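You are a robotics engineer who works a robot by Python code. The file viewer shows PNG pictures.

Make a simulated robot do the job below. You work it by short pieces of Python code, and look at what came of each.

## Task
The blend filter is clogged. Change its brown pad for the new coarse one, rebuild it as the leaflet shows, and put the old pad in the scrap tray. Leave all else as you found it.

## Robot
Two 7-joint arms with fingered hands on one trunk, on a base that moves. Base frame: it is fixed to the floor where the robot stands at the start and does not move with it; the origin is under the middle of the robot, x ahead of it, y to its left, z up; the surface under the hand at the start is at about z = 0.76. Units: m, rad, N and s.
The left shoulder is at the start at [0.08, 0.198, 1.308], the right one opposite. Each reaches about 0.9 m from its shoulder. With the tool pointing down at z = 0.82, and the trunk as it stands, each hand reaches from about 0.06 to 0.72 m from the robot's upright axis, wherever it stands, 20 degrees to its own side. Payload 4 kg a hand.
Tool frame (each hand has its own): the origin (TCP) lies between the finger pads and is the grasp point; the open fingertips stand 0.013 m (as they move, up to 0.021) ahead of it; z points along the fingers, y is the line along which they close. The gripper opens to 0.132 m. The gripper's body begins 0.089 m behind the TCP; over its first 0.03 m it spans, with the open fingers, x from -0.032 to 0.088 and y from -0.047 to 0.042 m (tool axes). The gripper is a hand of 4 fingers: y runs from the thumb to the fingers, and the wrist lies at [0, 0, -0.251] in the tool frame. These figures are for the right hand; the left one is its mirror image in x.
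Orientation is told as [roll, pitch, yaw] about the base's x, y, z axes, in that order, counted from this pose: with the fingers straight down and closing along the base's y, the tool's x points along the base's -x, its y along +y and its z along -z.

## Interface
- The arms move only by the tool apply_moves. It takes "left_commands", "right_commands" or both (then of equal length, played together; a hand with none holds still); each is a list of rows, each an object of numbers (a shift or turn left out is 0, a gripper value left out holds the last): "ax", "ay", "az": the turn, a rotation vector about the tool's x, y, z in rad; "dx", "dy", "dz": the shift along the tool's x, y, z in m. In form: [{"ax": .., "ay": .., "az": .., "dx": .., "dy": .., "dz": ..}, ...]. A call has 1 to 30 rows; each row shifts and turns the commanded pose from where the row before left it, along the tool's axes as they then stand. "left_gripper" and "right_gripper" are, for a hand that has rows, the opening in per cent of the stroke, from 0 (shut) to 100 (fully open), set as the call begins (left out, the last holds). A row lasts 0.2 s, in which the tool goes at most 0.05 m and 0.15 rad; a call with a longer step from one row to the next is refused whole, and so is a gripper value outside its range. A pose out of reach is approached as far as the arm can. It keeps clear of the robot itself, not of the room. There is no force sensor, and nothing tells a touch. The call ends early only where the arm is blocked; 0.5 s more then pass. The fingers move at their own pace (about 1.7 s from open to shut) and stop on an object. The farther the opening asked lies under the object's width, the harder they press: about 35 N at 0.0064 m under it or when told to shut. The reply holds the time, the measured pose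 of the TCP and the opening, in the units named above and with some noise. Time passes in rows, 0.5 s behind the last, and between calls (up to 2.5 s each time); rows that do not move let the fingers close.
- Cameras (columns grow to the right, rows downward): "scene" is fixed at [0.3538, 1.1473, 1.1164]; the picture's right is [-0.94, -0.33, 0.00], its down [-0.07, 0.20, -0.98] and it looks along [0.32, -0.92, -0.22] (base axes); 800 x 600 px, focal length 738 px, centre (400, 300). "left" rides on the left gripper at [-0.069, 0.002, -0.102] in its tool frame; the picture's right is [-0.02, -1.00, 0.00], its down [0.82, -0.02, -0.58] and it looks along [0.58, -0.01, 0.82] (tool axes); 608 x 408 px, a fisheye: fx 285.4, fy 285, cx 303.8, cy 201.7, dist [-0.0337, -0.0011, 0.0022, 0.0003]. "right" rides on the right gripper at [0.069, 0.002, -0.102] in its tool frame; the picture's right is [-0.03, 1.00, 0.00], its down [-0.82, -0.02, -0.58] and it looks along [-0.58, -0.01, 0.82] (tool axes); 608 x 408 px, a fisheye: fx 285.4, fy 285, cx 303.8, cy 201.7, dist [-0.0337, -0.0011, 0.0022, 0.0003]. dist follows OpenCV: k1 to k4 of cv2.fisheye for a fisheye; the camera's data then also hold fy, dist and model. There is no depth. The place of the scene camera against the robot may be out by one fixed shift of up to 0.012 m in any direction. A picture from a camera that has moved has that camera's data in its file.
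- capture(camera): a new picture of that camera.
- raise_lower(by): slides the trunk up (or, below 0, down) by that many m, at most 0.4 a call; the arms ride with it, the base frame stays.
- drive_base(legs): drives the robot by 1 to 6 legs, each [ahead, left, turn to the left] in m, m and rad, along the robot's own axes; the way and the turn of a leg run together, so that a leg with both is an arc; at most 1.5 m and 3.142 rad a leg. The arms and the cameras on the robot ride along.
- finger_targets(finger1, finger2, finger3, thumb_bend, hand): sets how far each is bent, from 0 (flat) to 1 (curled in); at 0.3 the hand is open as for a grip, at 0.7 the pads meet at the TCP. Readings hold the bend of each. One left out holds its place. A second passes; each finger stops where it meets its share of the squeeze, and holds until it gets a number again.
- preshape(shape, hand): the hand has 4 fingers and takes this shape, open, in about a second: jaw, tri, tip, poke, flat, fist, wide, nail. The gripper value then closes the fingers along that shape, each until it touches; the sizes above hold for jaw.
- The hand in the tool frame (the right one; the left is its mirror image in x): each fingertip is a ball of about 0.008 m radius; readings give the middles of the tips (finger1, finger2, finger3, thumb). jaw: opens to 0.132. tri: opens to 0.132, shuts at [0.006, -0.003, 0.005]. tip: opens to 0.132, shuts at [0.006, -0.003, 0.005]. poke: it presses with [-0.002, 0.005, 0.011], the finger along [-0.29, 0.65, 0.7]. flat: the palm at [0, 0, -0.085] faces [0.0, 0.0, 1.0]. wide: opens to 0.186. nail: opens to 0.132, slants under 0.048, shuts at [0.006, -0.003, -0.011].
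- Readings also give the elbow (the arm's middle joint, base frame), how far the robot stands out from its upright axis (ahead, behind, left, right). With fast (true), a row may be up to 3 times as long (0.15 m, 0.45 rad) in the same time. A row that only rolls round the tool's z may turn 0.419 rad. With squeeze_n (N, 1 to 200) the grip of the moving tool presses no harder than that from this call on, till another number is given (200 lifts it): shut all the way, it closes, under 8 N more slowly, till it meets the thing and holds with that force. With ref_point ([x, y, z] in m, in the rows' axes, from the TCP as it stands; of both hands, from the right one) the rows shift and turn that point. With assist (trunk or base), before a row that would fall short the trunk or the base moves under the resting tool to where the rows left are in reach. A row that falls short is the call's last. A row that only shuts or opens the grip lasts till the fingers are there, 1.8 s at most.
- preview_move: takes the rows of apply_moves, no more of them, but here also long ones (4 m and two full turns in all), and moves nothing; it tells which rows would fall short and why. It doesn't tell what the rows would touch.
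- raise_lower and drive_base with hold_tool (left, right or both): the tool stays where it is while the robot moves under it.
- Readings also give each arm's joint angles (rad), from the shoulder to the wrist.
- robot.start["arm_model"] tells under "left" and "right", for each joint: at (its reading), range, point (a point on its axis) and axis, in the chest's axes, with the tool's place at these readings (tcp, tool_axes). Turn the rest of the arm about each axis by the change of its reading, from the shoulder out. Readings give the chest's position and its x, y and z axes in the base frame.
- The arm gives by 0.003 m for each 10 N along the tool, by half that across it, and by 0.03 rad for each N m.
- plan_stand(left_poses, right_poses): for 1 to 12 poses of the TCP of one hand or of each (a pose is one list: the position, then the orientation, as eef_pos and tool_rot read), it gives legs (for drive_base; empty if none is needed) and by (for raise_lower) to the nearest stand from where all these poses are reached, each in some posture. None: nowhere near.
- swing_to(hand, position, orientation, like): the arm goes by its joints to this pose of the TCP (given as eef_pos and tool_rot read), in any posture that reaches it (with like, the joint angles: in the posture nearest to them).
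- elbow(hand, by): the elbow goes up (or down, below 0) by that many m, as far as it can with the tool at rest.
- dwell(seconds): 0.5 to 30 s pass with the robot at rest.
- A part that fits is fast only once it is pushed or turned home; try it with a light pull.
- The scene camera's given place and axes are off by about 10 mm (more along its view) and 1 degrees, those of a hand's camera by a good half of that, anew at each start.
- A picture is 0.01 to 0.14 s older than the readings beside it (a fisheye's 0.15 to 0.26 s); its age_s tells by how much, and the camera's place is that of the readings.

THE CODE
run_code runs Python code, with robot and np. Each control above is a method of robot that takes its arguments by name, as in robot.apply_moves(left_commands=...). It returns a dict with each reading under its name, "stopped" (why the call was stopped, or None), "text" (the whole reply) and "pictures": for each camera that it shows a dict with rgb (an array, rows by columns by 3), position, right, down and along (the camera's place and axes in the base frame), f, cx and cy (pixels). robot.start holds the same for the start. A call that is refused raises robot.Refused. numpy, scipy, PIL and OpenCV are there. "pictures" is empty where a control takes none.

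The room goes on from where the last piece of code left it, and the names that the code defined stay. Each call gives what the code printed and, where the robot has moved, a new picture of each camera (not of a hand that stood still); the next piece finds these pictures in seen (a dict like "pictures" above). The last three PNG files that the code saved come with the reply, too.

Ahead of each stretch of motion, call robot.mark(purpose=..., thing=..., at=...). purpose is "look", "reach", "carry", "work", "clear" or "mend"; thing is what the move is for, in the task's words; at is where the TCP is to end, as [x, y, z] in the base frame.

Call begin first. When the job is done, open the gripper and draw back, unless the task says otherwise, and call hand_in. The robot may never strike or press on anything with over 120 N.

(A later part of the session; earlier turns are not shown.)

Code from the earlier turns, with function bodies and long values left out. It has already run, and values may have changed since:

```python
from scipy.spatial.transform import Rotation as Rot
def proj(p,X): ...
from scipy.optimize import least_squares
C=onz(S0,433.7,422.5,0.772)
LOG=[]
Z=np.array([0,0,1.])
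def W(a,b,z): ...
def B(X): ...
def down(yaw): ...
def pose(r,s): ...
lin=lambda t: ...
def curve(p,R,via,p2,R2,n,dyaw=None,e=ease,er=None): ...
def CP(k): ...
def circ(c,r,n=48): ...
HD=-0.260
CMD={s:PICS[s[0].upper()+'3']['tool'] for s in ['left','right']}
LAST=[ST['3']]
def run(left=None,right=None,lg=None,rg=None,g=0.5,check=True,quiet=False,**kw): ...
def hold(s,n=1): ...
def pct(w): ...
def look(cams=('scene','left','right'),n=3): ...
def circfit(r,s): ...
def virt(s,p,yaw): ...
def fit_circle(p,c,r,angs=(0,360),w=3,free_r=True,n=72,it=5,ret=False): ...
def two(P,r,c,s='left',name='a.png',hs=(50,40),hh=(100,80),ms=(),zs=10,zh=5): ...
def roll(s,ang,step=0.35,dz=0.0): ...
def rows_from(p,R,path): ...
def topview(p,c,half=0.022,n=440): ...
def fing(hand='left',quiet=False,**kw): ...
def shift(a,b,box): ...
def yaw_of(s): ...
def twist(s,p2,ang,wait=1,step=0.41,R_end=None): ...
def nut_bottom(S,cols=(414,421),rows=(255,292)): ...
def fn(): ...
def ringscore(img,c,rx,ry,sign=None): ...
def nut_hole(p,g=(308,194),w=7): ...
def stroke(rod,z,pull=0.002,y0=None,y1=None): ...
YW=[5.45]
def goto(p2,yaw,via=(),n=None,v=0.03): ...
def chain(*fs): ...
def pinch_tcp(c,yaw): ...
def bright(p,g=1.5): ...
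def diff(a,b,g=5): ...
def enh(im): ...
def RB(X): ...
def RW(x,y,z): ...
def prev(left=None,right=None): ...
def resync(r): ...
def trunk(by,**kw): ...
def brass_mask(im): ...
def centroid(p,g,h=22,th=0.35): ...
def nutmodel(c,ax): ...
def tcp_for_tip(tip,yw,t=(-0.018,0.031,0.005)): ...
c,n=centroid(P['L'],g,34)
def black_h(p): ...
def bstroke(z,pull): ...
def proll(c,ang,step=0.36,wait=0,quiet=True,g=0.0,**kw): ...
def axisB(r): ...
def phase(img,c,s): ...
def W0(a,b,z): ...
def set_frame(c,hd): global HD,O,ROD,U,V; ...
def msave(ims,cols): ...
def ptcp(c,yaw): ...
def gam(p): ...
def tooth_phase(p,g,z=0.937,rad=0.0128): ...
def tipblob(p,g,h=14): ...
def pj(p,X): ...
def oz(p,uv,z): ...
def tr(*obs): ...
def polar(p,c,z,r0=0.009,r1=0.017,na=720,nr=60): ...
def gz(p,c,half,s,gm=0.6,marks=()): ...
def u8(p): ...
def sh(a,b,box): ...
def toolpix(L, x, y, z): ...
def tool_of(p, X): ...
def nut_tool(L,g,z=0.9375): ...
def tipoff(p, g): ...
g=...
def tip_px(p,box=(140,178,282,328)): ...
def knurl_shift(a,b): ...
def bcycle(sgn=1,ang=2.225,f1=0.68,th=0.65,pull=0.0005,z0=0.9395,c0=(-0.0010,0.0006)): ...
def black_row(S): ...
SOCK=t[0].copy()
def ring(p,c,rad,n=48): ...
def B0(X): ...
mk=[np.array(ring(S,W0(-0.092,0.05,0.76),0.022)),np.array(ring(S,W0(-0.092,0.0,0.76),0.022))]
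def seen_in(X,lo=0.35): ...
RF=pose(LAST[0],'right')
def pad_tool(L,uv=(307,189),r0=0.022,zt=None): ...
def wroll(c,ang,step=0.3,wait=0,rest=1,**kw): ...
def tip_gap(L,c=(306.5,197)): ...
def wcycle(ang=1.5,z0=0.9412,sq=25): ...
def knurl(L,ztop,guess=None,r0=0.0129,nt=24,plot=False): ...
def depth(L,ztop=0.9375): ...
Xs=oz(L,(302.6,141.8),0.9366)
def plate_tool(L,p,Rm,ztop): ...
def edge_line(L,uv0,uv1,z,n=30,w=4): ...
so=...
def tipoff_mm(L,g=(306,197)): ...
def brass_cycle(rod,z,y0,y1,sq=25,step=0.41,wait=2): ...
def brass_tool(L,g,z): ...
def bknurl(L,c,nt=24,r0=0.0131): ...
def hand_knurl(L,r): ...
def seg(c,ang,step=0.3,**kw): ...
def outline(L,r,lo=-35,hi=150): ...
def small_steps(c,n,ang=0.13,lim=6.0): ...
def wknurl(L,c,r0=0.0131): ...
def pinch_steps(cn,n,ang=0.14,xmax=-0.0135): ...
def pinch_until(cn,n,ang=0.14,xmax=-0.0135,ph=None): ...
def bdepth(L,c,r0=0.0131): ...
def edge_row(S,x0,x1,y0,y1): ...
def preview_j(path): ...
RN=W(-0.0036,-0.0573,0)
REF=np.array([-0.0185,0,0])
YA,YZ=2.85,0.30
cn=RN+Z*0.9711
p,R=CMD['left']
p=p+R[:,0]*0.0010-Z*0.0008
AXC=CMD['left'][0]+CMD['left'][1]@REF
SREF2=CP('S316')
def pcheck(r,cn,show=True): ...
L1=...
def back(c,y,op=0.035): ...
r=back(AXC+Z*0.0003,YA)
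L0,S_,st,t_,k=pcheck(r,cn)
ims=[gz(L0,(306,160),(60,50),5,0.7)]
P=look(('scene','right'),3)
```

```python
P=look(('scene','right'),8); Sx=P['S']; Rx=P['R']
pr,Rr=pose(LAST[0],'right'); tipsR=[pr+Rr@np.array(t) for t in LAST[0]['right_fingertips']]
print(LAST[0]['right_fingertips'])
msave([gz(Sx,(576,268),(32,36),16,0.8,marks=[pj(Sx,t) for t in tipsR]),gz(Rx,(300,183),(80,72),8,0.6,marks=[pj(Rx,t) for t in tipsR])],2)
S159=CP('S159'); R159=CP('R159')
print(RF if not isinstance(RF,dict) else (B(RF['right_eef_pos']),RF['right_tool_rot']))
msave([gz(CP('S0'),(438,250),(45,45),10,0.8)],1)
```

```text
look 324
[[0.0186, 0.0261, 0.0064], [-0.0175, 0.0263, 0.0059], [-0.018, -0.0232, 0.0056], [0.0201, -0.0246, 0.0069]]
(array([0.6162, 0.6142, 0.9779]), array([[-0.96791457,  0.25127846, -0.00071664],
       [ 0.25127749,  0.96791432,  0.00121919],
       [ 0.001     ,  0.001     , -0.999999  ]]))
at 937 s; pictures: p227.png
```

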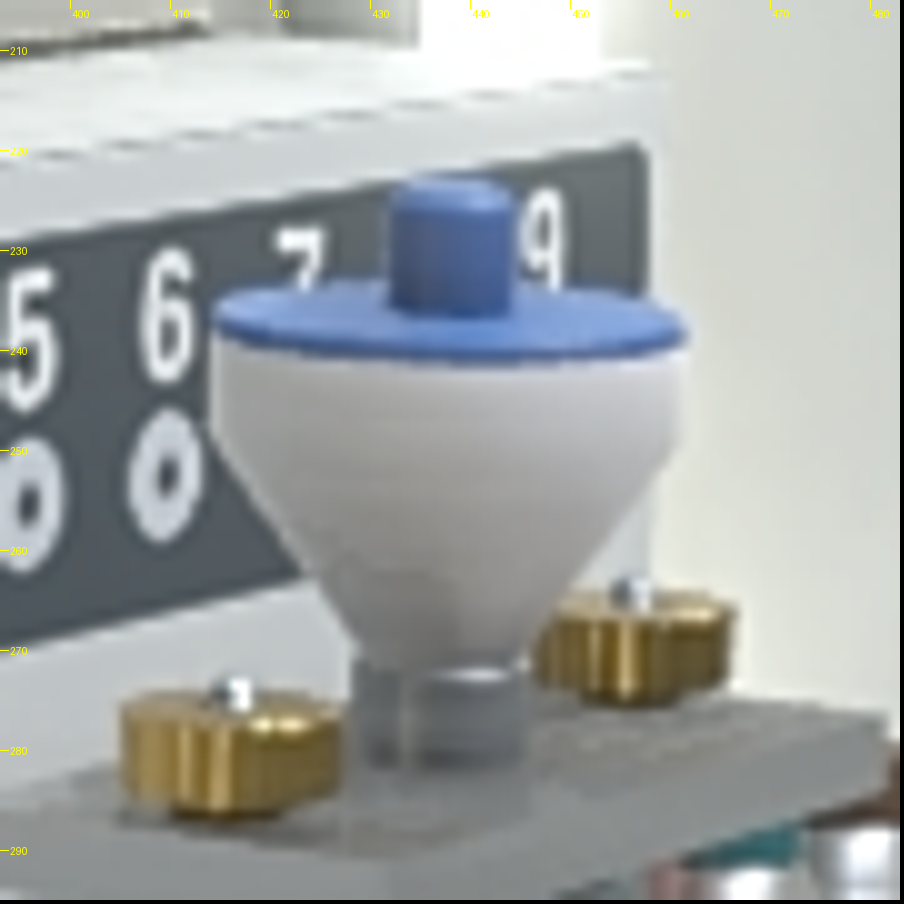

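View /workdir/runs/start0/p226.png

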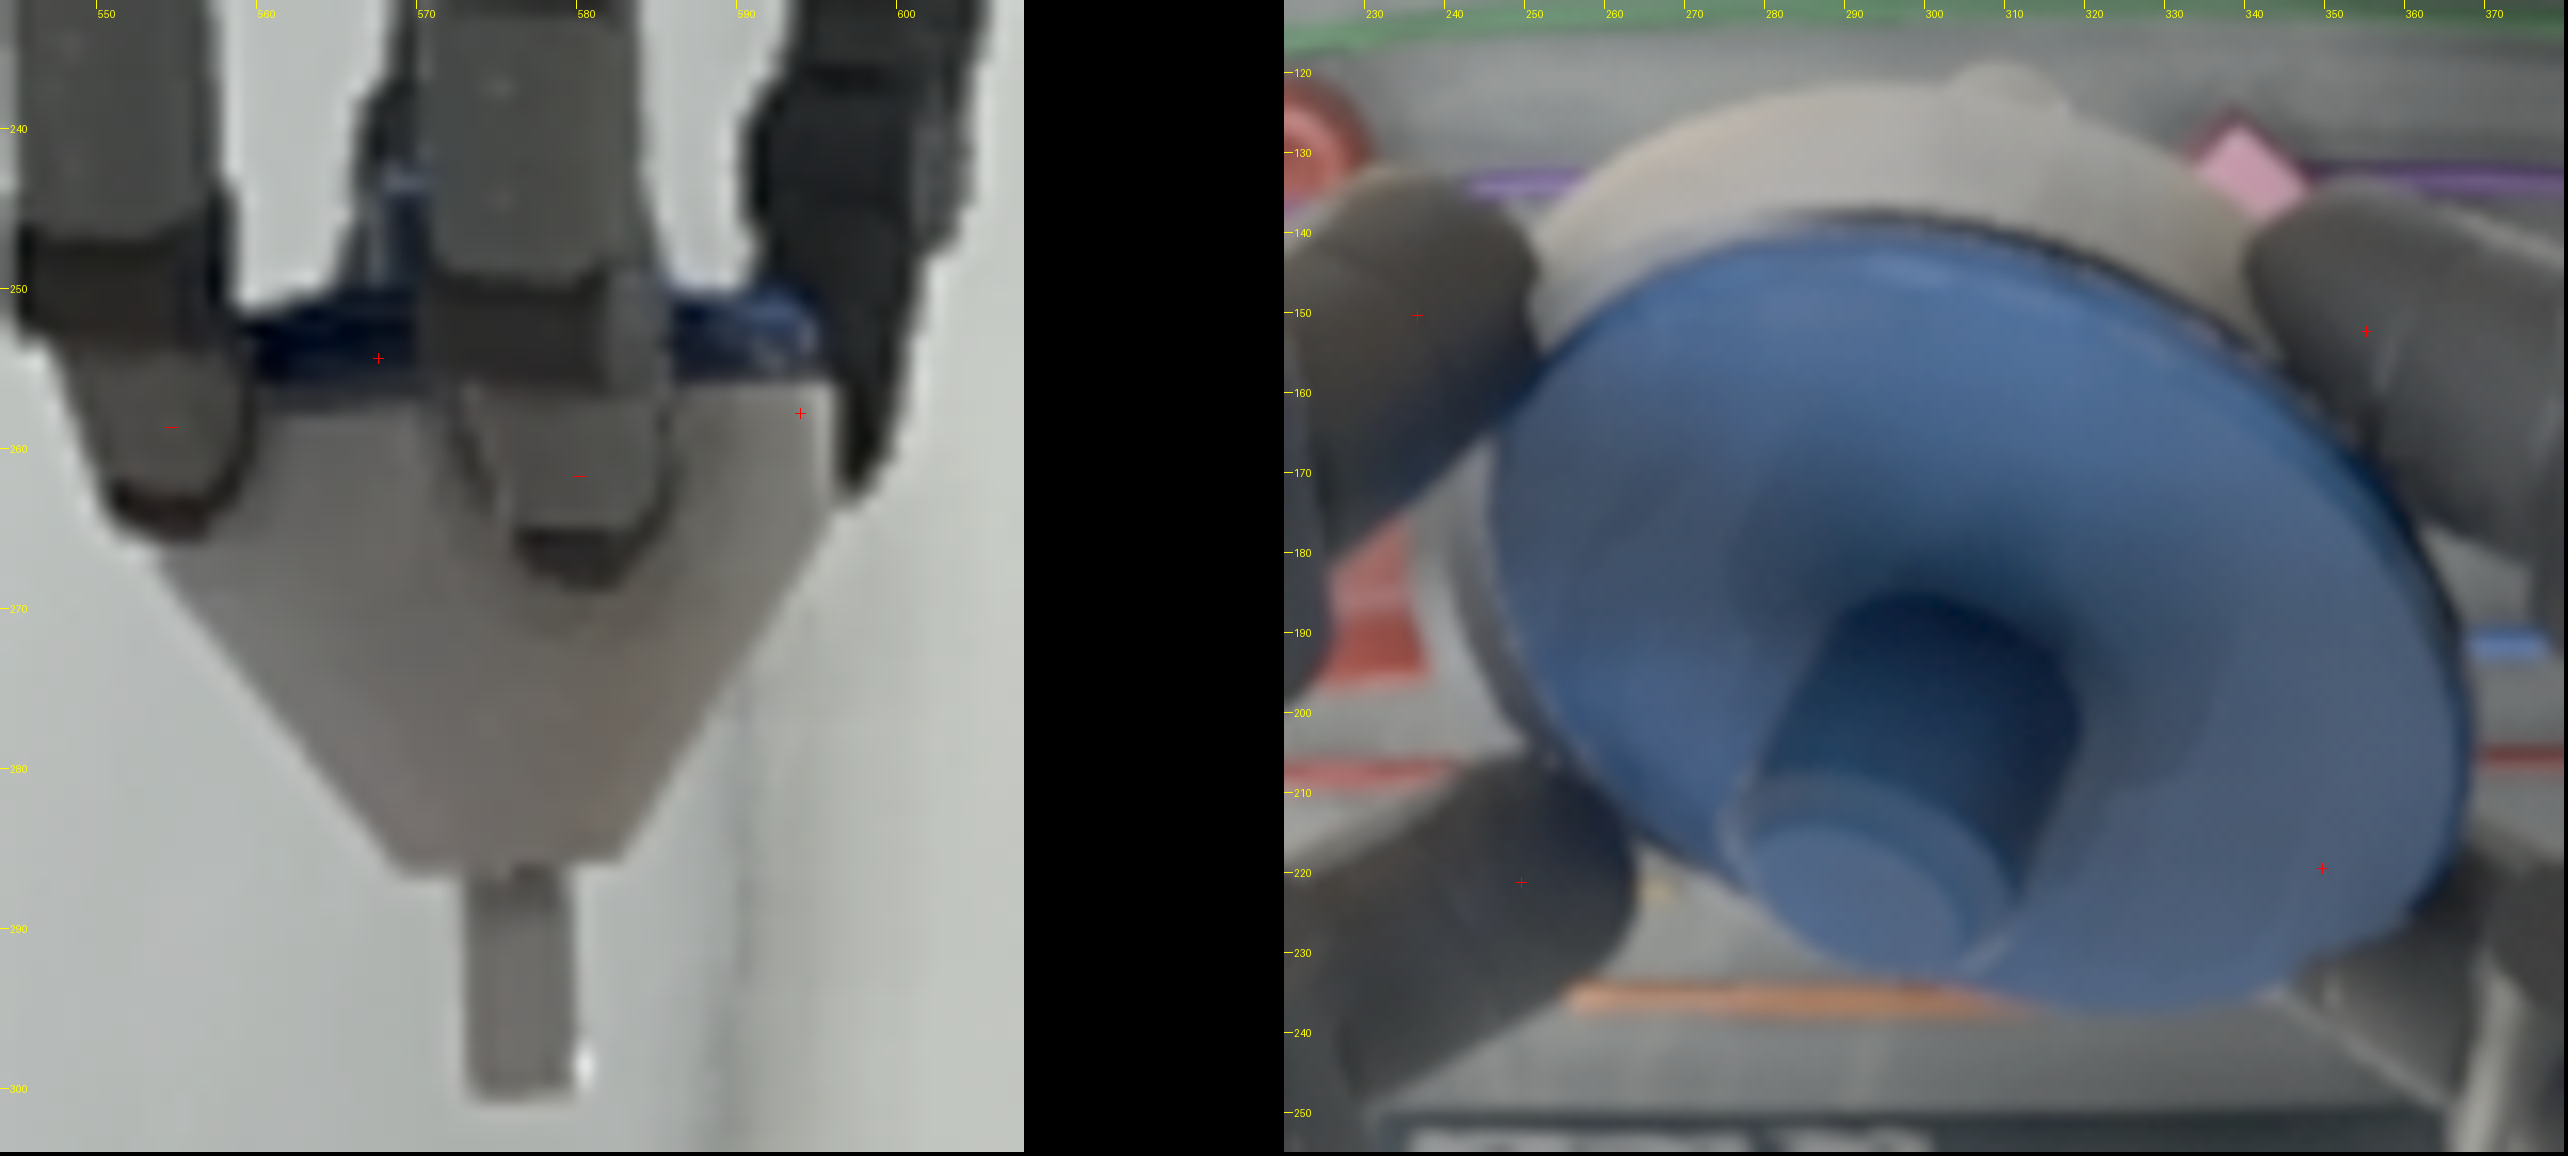

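```python
# funnel model from the start picture
S0_=CP('S0'); print(type(SOCK),B(SOCK) if np.ndim(SOCK)==1 else SOCK)
def ray(p,uv):
    a=oz(p,uv,0.5); o=np.array(p['position']); d=a-o; return o,d/np.linalg.norm(d)
o,d=ray(S0_,(437.3,271.0)); X0=o+d*((0.972-o[2])/d[2]); dist0=np.linalg.norm(X0-o); print(B(X0),dist0)
cS0=W(-0.009,-0.002,0.972); print(pj(S0_,cS0),[ (z,pj(S0_,cS0+Z*z).round(1)) for z in (0.025,0.04,0.042,0.058)], np.linalg.norm(cS0-o)/738)
st_=tr((Sx,(576.3,300.5)),(Rx,(310.5,126.5))); print('stem',st_)
Xs=np.array(st_[0] if isinstance(st_,tuple) else st_).reshape(-1)[:3]; print(B(Xs),Rr.T@(Xs-pr))
def circ(c,n,r,N=180):
    e1=np.cross(n,[0,1,0.0]); e1/=np.linalg.norm(e1); e2=np.cross(n,e1); t=np.linspace(0,2*np.pi,N)[:,None]
    return c+r*(np.cos(t)*e1+np.sin(t)*e2)
RFN,HS,HC,HBD=0.028,0.0205,0.026,0.0135
def fmodel(x):
    tip=pr+Rr@x[:3]; n=Rr@np.array([x[3],x[4],-1.0]); n/=np.linalg.norm(n); return tip,n
def dcurve(p,pts,C):
    q=proj(p,C); return np.array([np.min(np.linalg.norm(q-np.array(u),axis=1)) for u in pts])
def fres(x):
    tip,n=fmodel(x); e=[]
    e+=list(pj(Sx,tip)-[576.3,300.5]); e+=list(pj(Sx,tip+n*HS)-[575.7,286.3]); e+=list(pj(Rx,tip)-[310.5,126.5])
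    e+=list(dcurve(Rx,[(258,132),(275,124.5),(293,121.3),(320,125.5),(333,132)],circ(tip+n*(HS+HC),n,RFN,720)))
    e+=list(dcurve(Rx,[(275,139),(295,137),(320,143),(340,153),(238,180),(243,197)],circ(tip+n*(HS+HC+HBD),n,RFN,720)))
    e+=list(dcurve(Sx,[(565,257.6),(590,256.0)],circ(tip+n*(HS+HC+HBD),n,RFN,720)))
    return np.array(e)
so=least_squares(fres,[0.012,0.012,0.062,-0.2,-0.2],x_scale=[.001,.001,.001,.02,.02],diff_step=1e-2); print(so.x.round(4),so.fun.round(1))
tip,n=fmodel(so.x); rimc=tip+n*(HS+HC+HBD); print('tilt deg',np.degrees(np.arccos(n[2])),'rim centre tool',(Rr.T@(rimc-pr)).round(4))
C=circ(rimc,n,RFN,360)
for t in tipsR:
    i=np.argmin(np.linalg.norm(C-t,axis=1)); print((Rr.T@(C[i]-t)).round(4))
mk=list(proj(Rx,circ(rimc,n,RFN,40)))+list(proj(Rx,circ(tip+n*(HS+HC),n,RFN,40)))+[pj(Rx,tip)]
mk2=list(proj(Sx,circ(rimc,n,RFN,24)))+list(proj(Sx,circ(tip+n*(HS+HC),n,RFN,24)))+[pj(Sx,tip)]
g=[pj(Rx,W(a,b,0.76)) for a in (-0.16,-0.14,-0.12,-0.10) for b in (-0.22,-0.2,-0.18)]
msave([gz(Sx,(576,268),(32,36),10,0.8,marks=mk2),gz(Rx,(300,140),(110,120),3,0.6,marks=mk+g)],2)
```

```text
<class 'numpy.ndarray'> [-0.05965578  0.26042468  0.79868433]
Traceback (most recent call last):
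  File "code292", line 6, in <module>
    o,d=ray(S0_,(437.3,271.0)); X0=o+d*((0.972-o[2])/d[2]); dist0=np.linalg.norm(X0-o); print(B(X0),dist0)
        ~~~^^^^^^^^^^^^^^^^^^^
  File "code292", line 5, in ray
    a=oz(p,uv,0.5); o=np.array(p['position']); d=a-o; return o,d/np.linalg.norm(d)
  File "code93", line 1, in oz
    def oz(p,uv,z): return np.array(onz(p,uv[0],uv[1],z)).reshape(-1)[:3]
                                    ~~~^^^^^^^^^^^^^^^^^
  File "code2", line 16, in onz
    d=ray(p,u,v); o=np.array(p['position']); return o+d*(z-o[2])/d[2]
TypeError: ray() takes 2 positional arguments but 3 were given
at 937 s; pictures: none, as the robot has not moved
```

```python
import linecache
src=''.join(linecache.getlines('code2'))
exec(src[src.index('def ray'):src.index('def onz')])
cS0=W(-0.009,-0.002,0.972); o=np.array(S0_['position']); print(pj(S0_,cS0),[ (z,pj(S0_,cS0+Z*z).round(1)) for z in (0.025,0.04,0.042,0.058)], ((cS0-o)@np.array(S0_['along']))/738)
def circ(c,n,r,N=180):
    e1=np.cross(n,[0,1,0.0]); e1/=np.linalg.norm(e1); e2=np.cross(n,e1); t=np.linspace(0,2*np.pi,N)[:,None]
    return c+r*(np.cos(t)*e1+np.sin(t)*e2)
RFN,HS,HC,HBD=0.028,0.0205,0.026,0.0135
def fmodel(x):
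    tip=pr+Rr@x[:3]; n=Rr@np.array([x[3],x[4],-1.0]); n/=np.linalg.norm(n); return tip,n
def dcurve(p,pts,C):
    q=proj(p,C); out=[]
    for u in pts:
        u=np.array(u); i=min(np.argmin(np.linalg.norm(q-u,axis=1)),len(q)-2); t=q[i+1]-q[i]; t/=np.linalg.norm(t); out.append((u-q[i])@np.array([t[1],-t[0]]))
    return np.array(out)
def fres(x):
    tip,n=fmodel(x); e=[]
    e+=list(pj(Sx,tip)-[576.3,300.5]); e+=list(pj(Sx,tip+n*HS)-[575.7,286.3]); e+=list(pj(Rx,tip)-[310.5,126.5])
    e+=list(dcurve(Rx,[(258,132),(275,124.5),(293,121.3),(320,125.5),(333,132)],circ(tip+n*(HS+HC),n,RFN,720)))
    e+=list(dcurve(Rx,[(275,139),(295,137),(320,143),(340,153),(238,180),(243,197)],circ(tip+n*(HS+HC+HBD),n,RFN,720)))
    e+=list(dcurve(Sx,[(565,257.6),(590,256.0)],circ(tip+n*(HS+HC+HBD),n,RFN,720)))
    return np.array(e)
so=least_squares(fres,[0.012,0.012,0.062,-0.2,-0.2],x_scale=[.001,.001,.001,.02,.02]); print(so.x.round(4),so.fun.round(1))
tip,n=fmodel(so.x); rimc=tip+n*(HS+HC+HBD); print('tilt deg',np.degrees(np.arccos(n[2])),'rim centre tool',(Rr.T@(rimc-pr)).round(4))
C=circ(rimc,n,RFN,360)
for t in tipsR:
    i=np.argmin(np.linalg.norm(C-t,axis=1)); print((Rr.T@(C[i]-t)).round(4))
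mk=list(proj(Rx,circ(rimc,n,RFN,40)))+list(proj(Rx,circ(tip+n*(HS+HC),n,RFN,40)))+[pj(Rx,tip)]
mk2=list(proj(Sx,circ(rimc,n,RFN,24)))+list(proj(Sx,circ(tip+n*(HS+HC),n,RFN,24)))+[pj(Sx,tip)]
g=[pj(Rx,W(a,b,0.76)) for a in (-0.16,-0.14,-0.12,-0.10) for b in (-0.22,-0.2,-0.18)]
msave([gz(Sx,(576,268),(32,36),10,0.8,marks=mk2),gz(Rx,(300,140),(110,120),3,0.6,marks=mk+g)],2)
```

```text
[434.4493386  269.26028901] [(0.025, array([435. , 248.8])), (0.04, array([435.4, 236.5])), (0.042, array([435.4, 234.8])), (0.058, array([435.8, 221.5]))] 0.0012141309458955898
[ 0.0097  0.0078  0.0643 -0.1609 -0.1197] [-0.6  0.4 -0.6 -0.2  0.1 -0.9 -1.8 -0.   0.2  0.4  0.7  0.3 -0.2  0.5 -0.7  0.9  0.8 -0.   0.4]
tilt deg 11.363875731176401 rim centre tool [0.0002 0.0007 0.0055]
[-0.0024 -0.003  -0.0061]
[ 0.0015 -0.0027 -0.0005]
[0.0016 0.002  0.0052]
[-0.0027  0.0032 -0.0015]
at 937 s; pictures: p228.png
```

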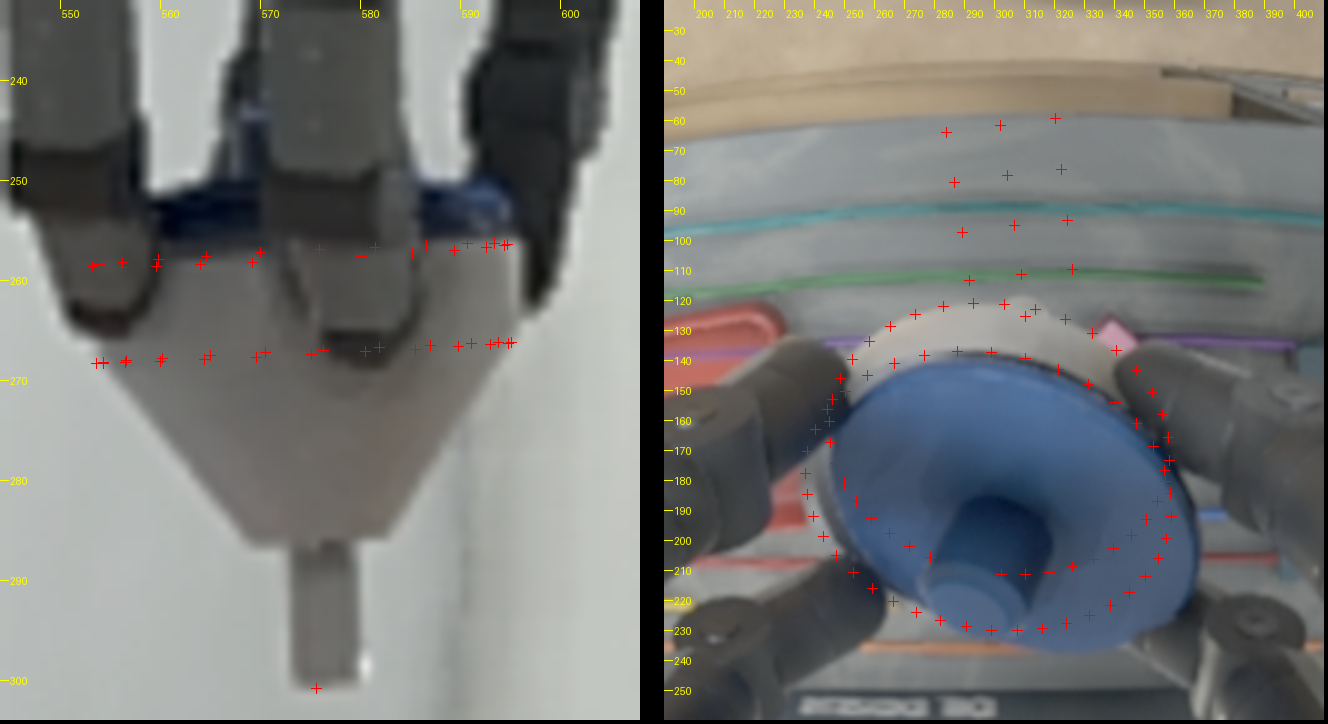

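```python
print('teal',B(oz(Rx,(308,89.0),0.763)).round(4),'green',B(oz(Rx,(310,111.5),0.763)).round(4),'tip now',B(tip).round(4))
hm=(oz(Rx,(308,89.0),0.763)+oz(Rx,(310,111.5),0.763))/2; FT=np.array([hm[0],hm[1],0.760]); print(B(FT))
ax=np.cross(n,Z); Ral=Rot.from_rotvec(ax/np.linalg.norm(ax)*np.arccos(n[2])).as_matrix()
pc,Rc=CMD['right']; R2=Ral@Rc; p2=FT+Z*0.0005-(Ral@Rr)@so.x[:3]
path=curve(pc,Rc,(),p2,R2,9)
robot.mark(purpose="mend", thing="funnel slipping in the right hand", at=[float(v) for v in p2])
pl,Rl=CMD['left']
r=run(right=path+[path[-1]],left=[(pl+Z*0.001,Rl)],g=0.0)
P=look(('scene','right','left'),4); Sy=P['S']; Ry=P['R']
q=pj(Sy,FT+Z*0.04)
msave([gz(Sy,(int(q[0]),int(q[1])),(45,50),8,0.8,marks=[pj(Sy,FT),pj(Sy,FT+Z*0.06)]),gz(Ry,(300,170),(110,100),4,0.6)],2)
```

```text
teal [-0.128  -0.1978  0.763 ] green [-0.1009 -0.1988  0.763 ] tip now [-0.1375 -0.1961  0.9118]
[-0.11443882 -0.19829908  0.76      ]
t 939.1 stopped None
left B [ 0.0138 -0.0638  0.9737] err [-0.      0.0011  0.001 ] tilt [-0.001  0.   ] yaw 2.85 roterr [ 0.001 -0.    -0.   ] w 0.036 j [-0.426, 0.335, 0.429, 1.11, 2.234, 2.393, 0.89]
   tips [[-0.0184, 0.0262, 0.0059], [0.0184, 0.0249, 0.0047], [0.0181, -0.0248, 0.0051], [-0.0192, -0.0257, 0.0045]] [0.59, 0.6, 0.6, 0.59]
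right B [-0.1136 -0.1973  0.8245] err [ 0.0015  0.001  -0.0015] tilt [-0.12  -0.157] yaw -0.108 roterr [ 0.    -0.001 -0.005] w 0.0318 j [-0.244, -0.119, 0.044, 1.716, 2.405, 1.838, 1.257]
   tips [[0.018, 0.0259, 0.0052], [-0.0175, 0.0263, 0.0059], [-0.018, -0.0232, 0.0056], [0.0201, -0.0246, 0.0069]] [0.59, 0.58, 0.61, 0.61]
look 325
at 939 s; pictures: scene, right, p229.png
```

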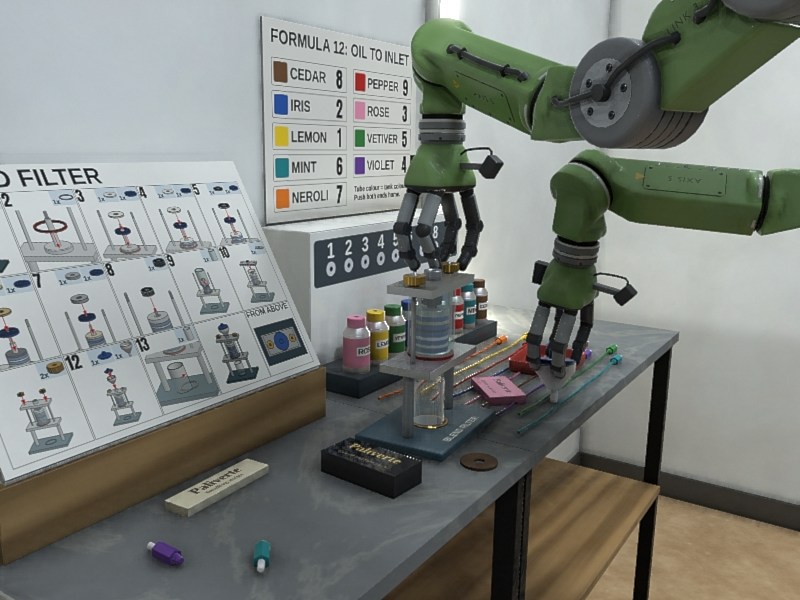

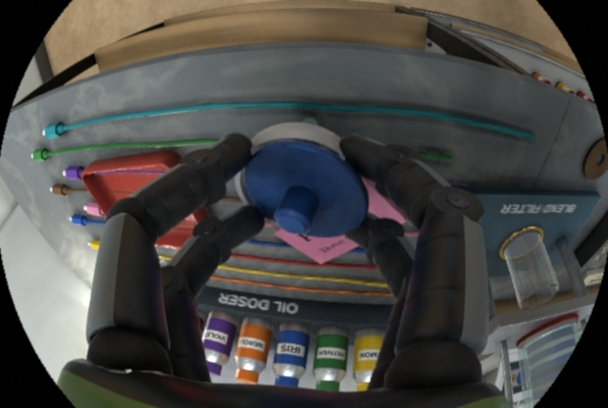

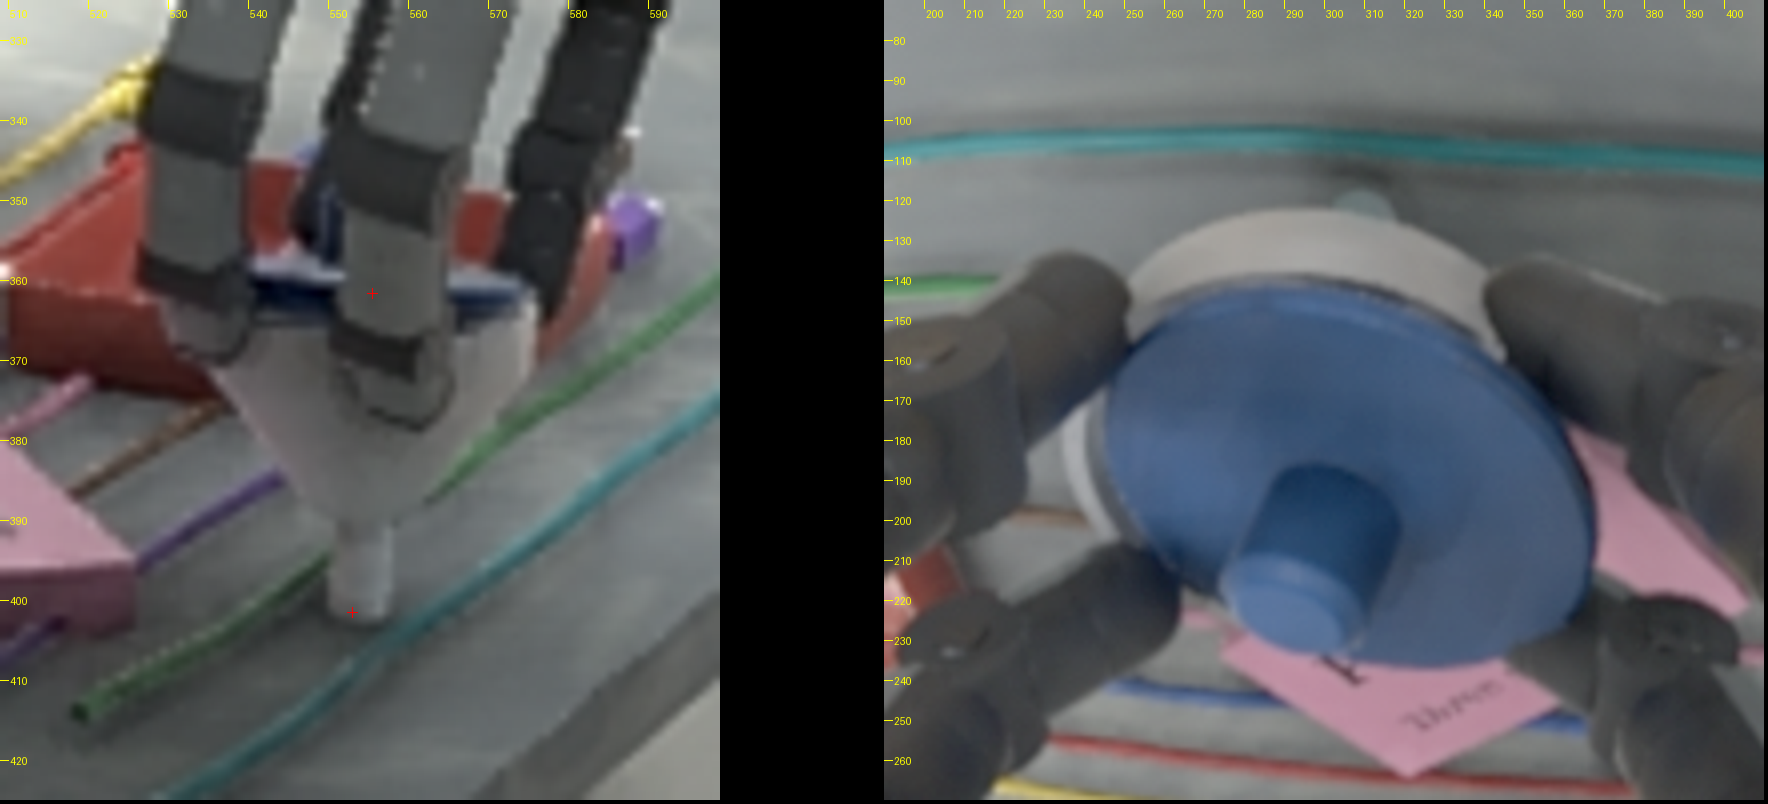

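```python
pm,Rm_=pose(r,'right'); FT2=pm+Rm_@so.x[:3]; print(B(FT2))
pc,Rc=CMD['right']; err=pm-pc
R3=down(HD-0.114); p3=np.array([FT2[0],FT2[1],0.8145])-np.array([err[0],err[1],0])
path=curve(pc,Rc,(),p3,R3,3,e=lin)
r=run(right=path+[path[-1]],rg=pct(0.046),g=0.0)
P=look(('scene','right'),4); Sy=P['S']; Ry=P['R']
msave([gz(Sy,(int(q[0]),int(q[1])),(45,50),8,0.8,marks=[pj(Sy,FT),pj(Sy,FT+Z*0.06)]),gz(Ry,(300,190),(110,100),4,0.6)],2)
```

```text
[-0.11299864 -0.19732076  0.75897785]
t 941.1 stopped None
right B [-0.1131 -0.1977  0.8131] err [ 0.0014  0.0006 -0.0014] tilt [0.002 0.001] yaw -0.116 roterr [ 0.002  0.    -0.003] w 0.0469 j [-0.127, -0.021, 0.044, 1.59, 2.499, 1.967, 1.079]
   tips [[0.0182, 0.0316, 0.0045], [-0.0188, 0.0319, 0.0052], [-0.0182, -0.031, 0.0045], [0.0183, -0.0312, 0.0055]] [0.56, 0.56, 0.56, 0.56]
look 326
at 941 s; pictures: scene, right, p230.png
```

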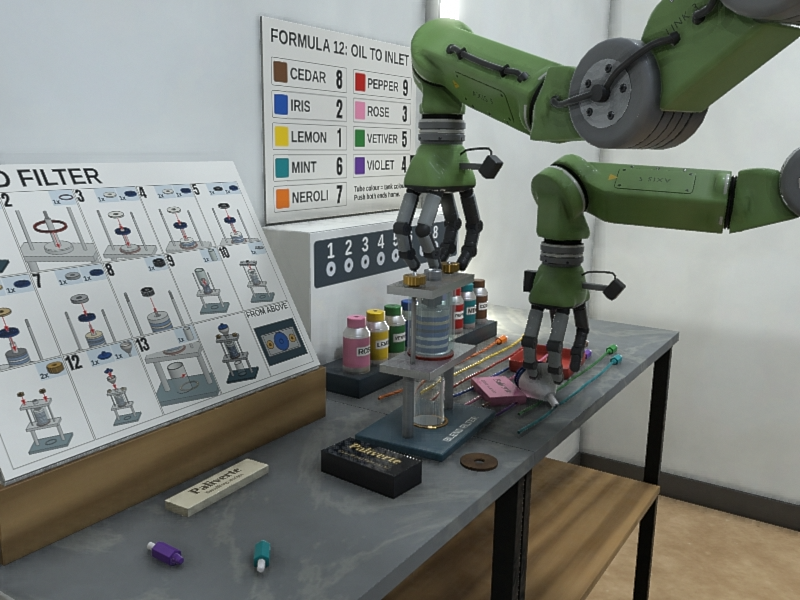

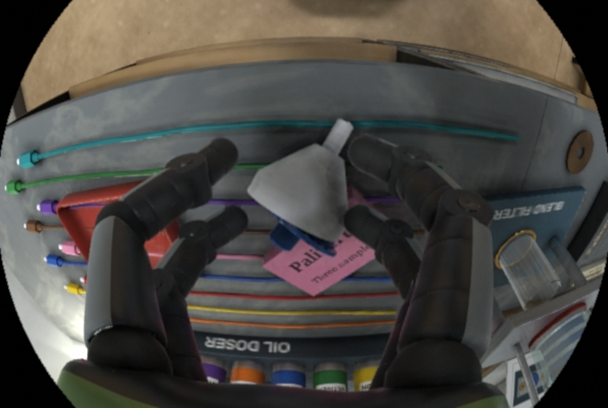

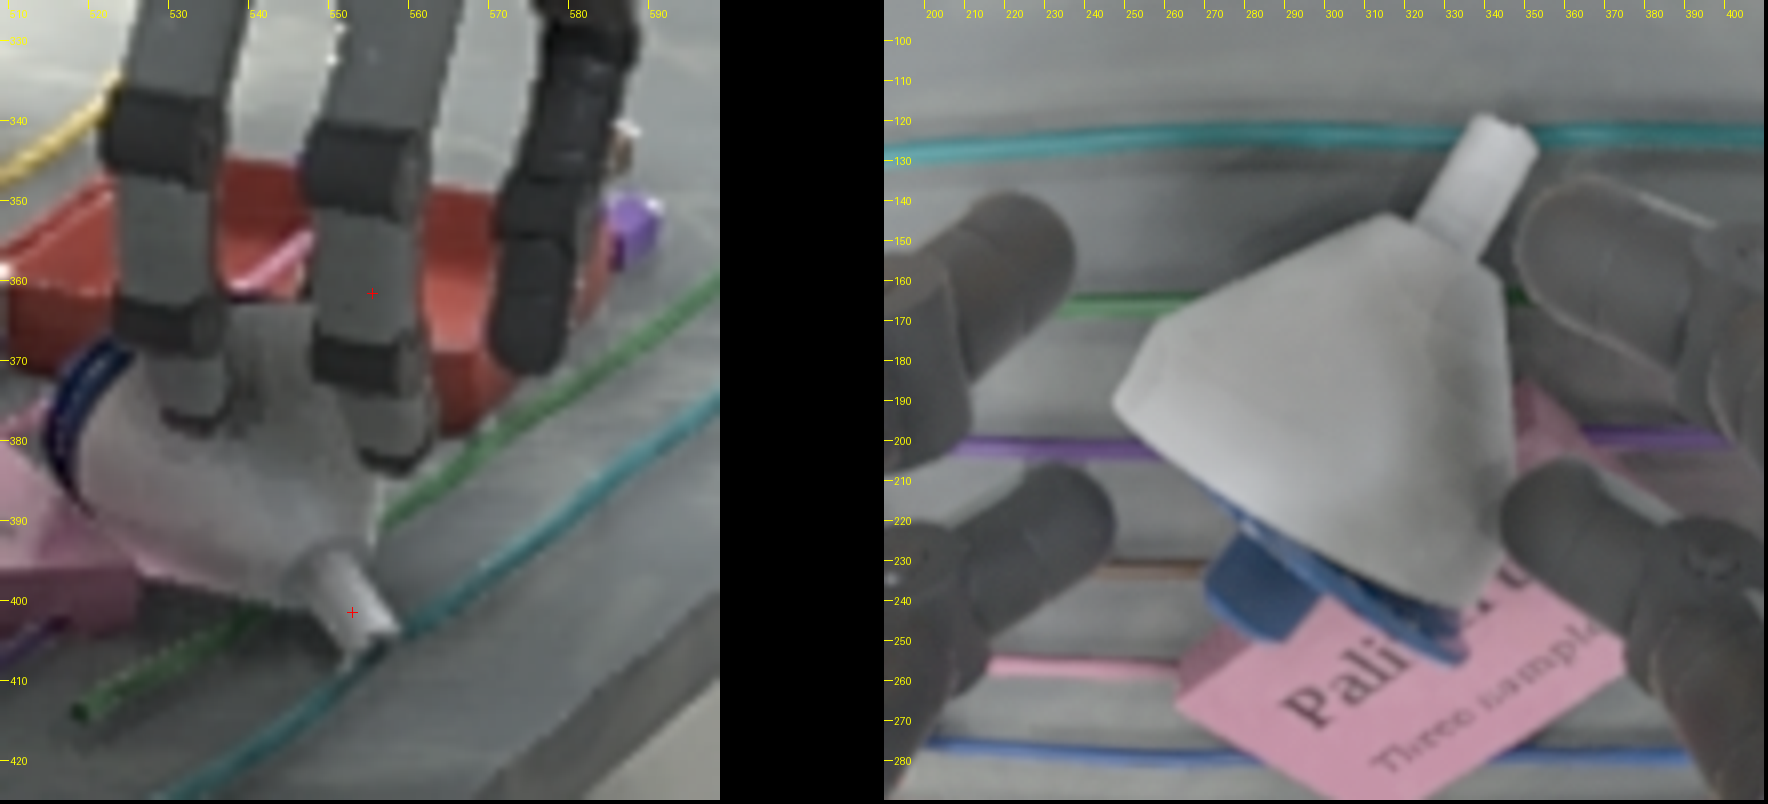

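```python
P=look(('scene','right','left'),6); Sy=P['S']; Ry=P['R']
msave([gz(Sy,(530,385),(56,45),8,0.8),gz(Ry,(300,200),(112,90),4,0.7)],2)
msave([gz(CP('S316'),(515,385),(56,45),8,0.8),gz(P['L'],(190,80),(112,80),4,0.7)],2)
```

```text
look 327
at 941 s; pictures: p231.png, p232.png
```

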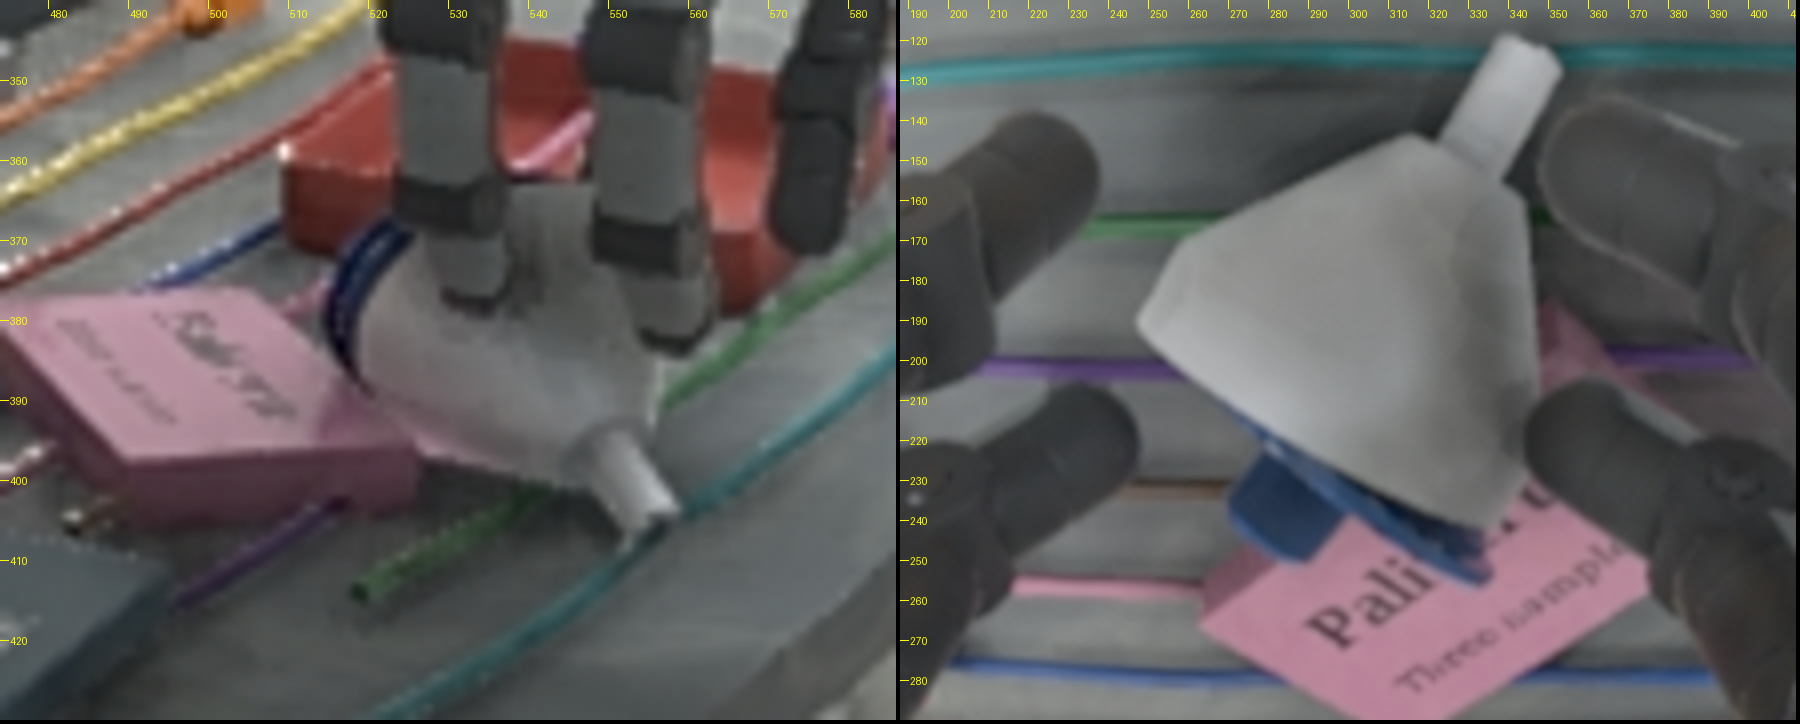

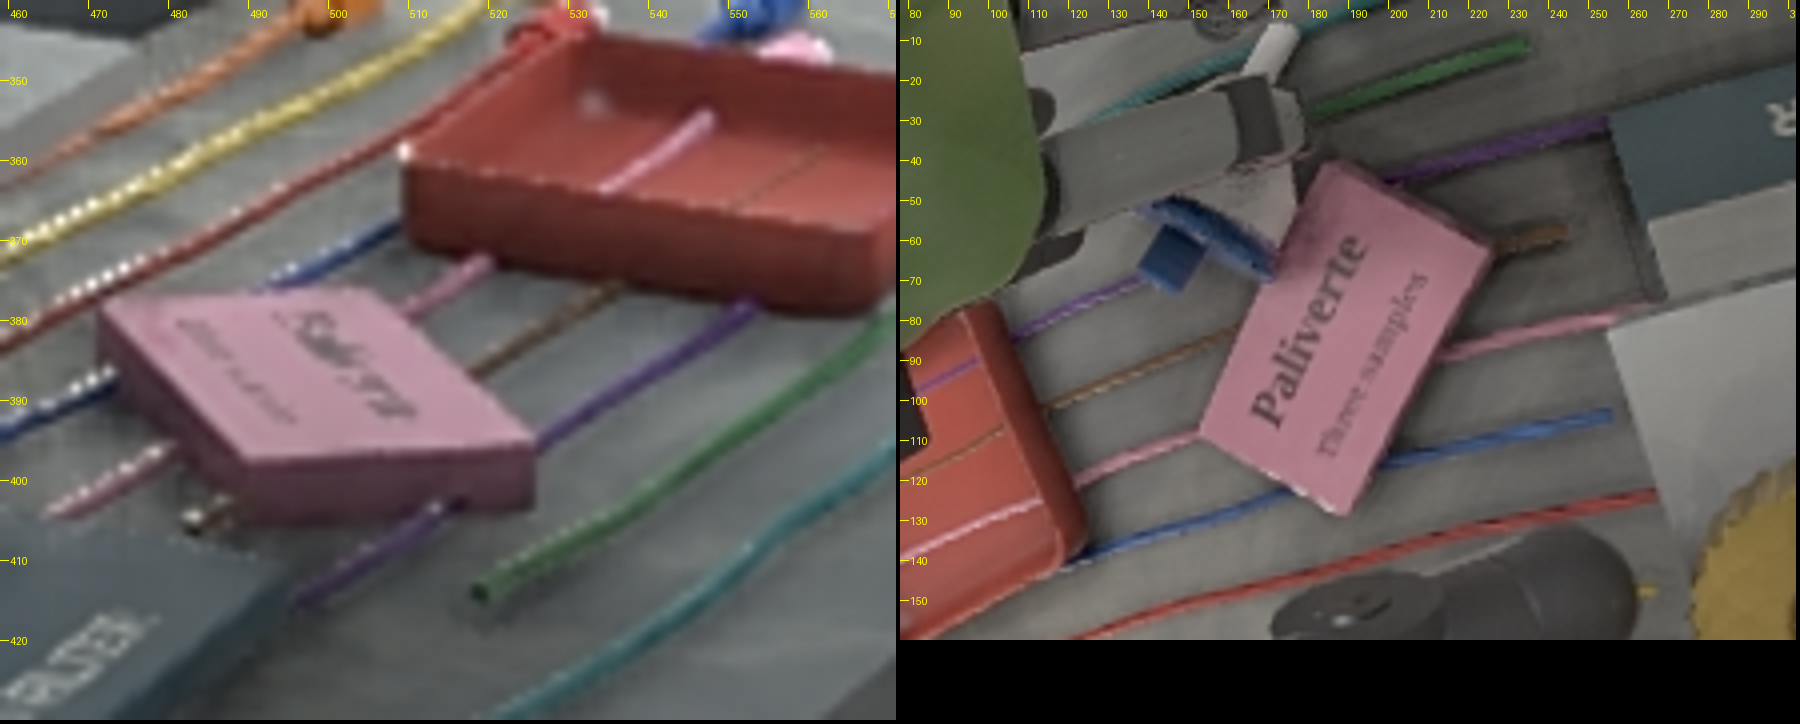

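```python
Ly=P['L']
msave([gz(Ry,(305,190),(70,80),8,0.6),gz(Ly,(160,45),(40,45),14,0.6)],2)
```

```text
at 941 s; pictures: none, as the robot has not moved
```

```python
msave([gz(Sy,(120,385),(50,45),10,0.9),gz(Sy,(535,385),(30,27),16,0.6)],2)
```

```text
at 941 s; pictures: none, as the robot has not moved
```

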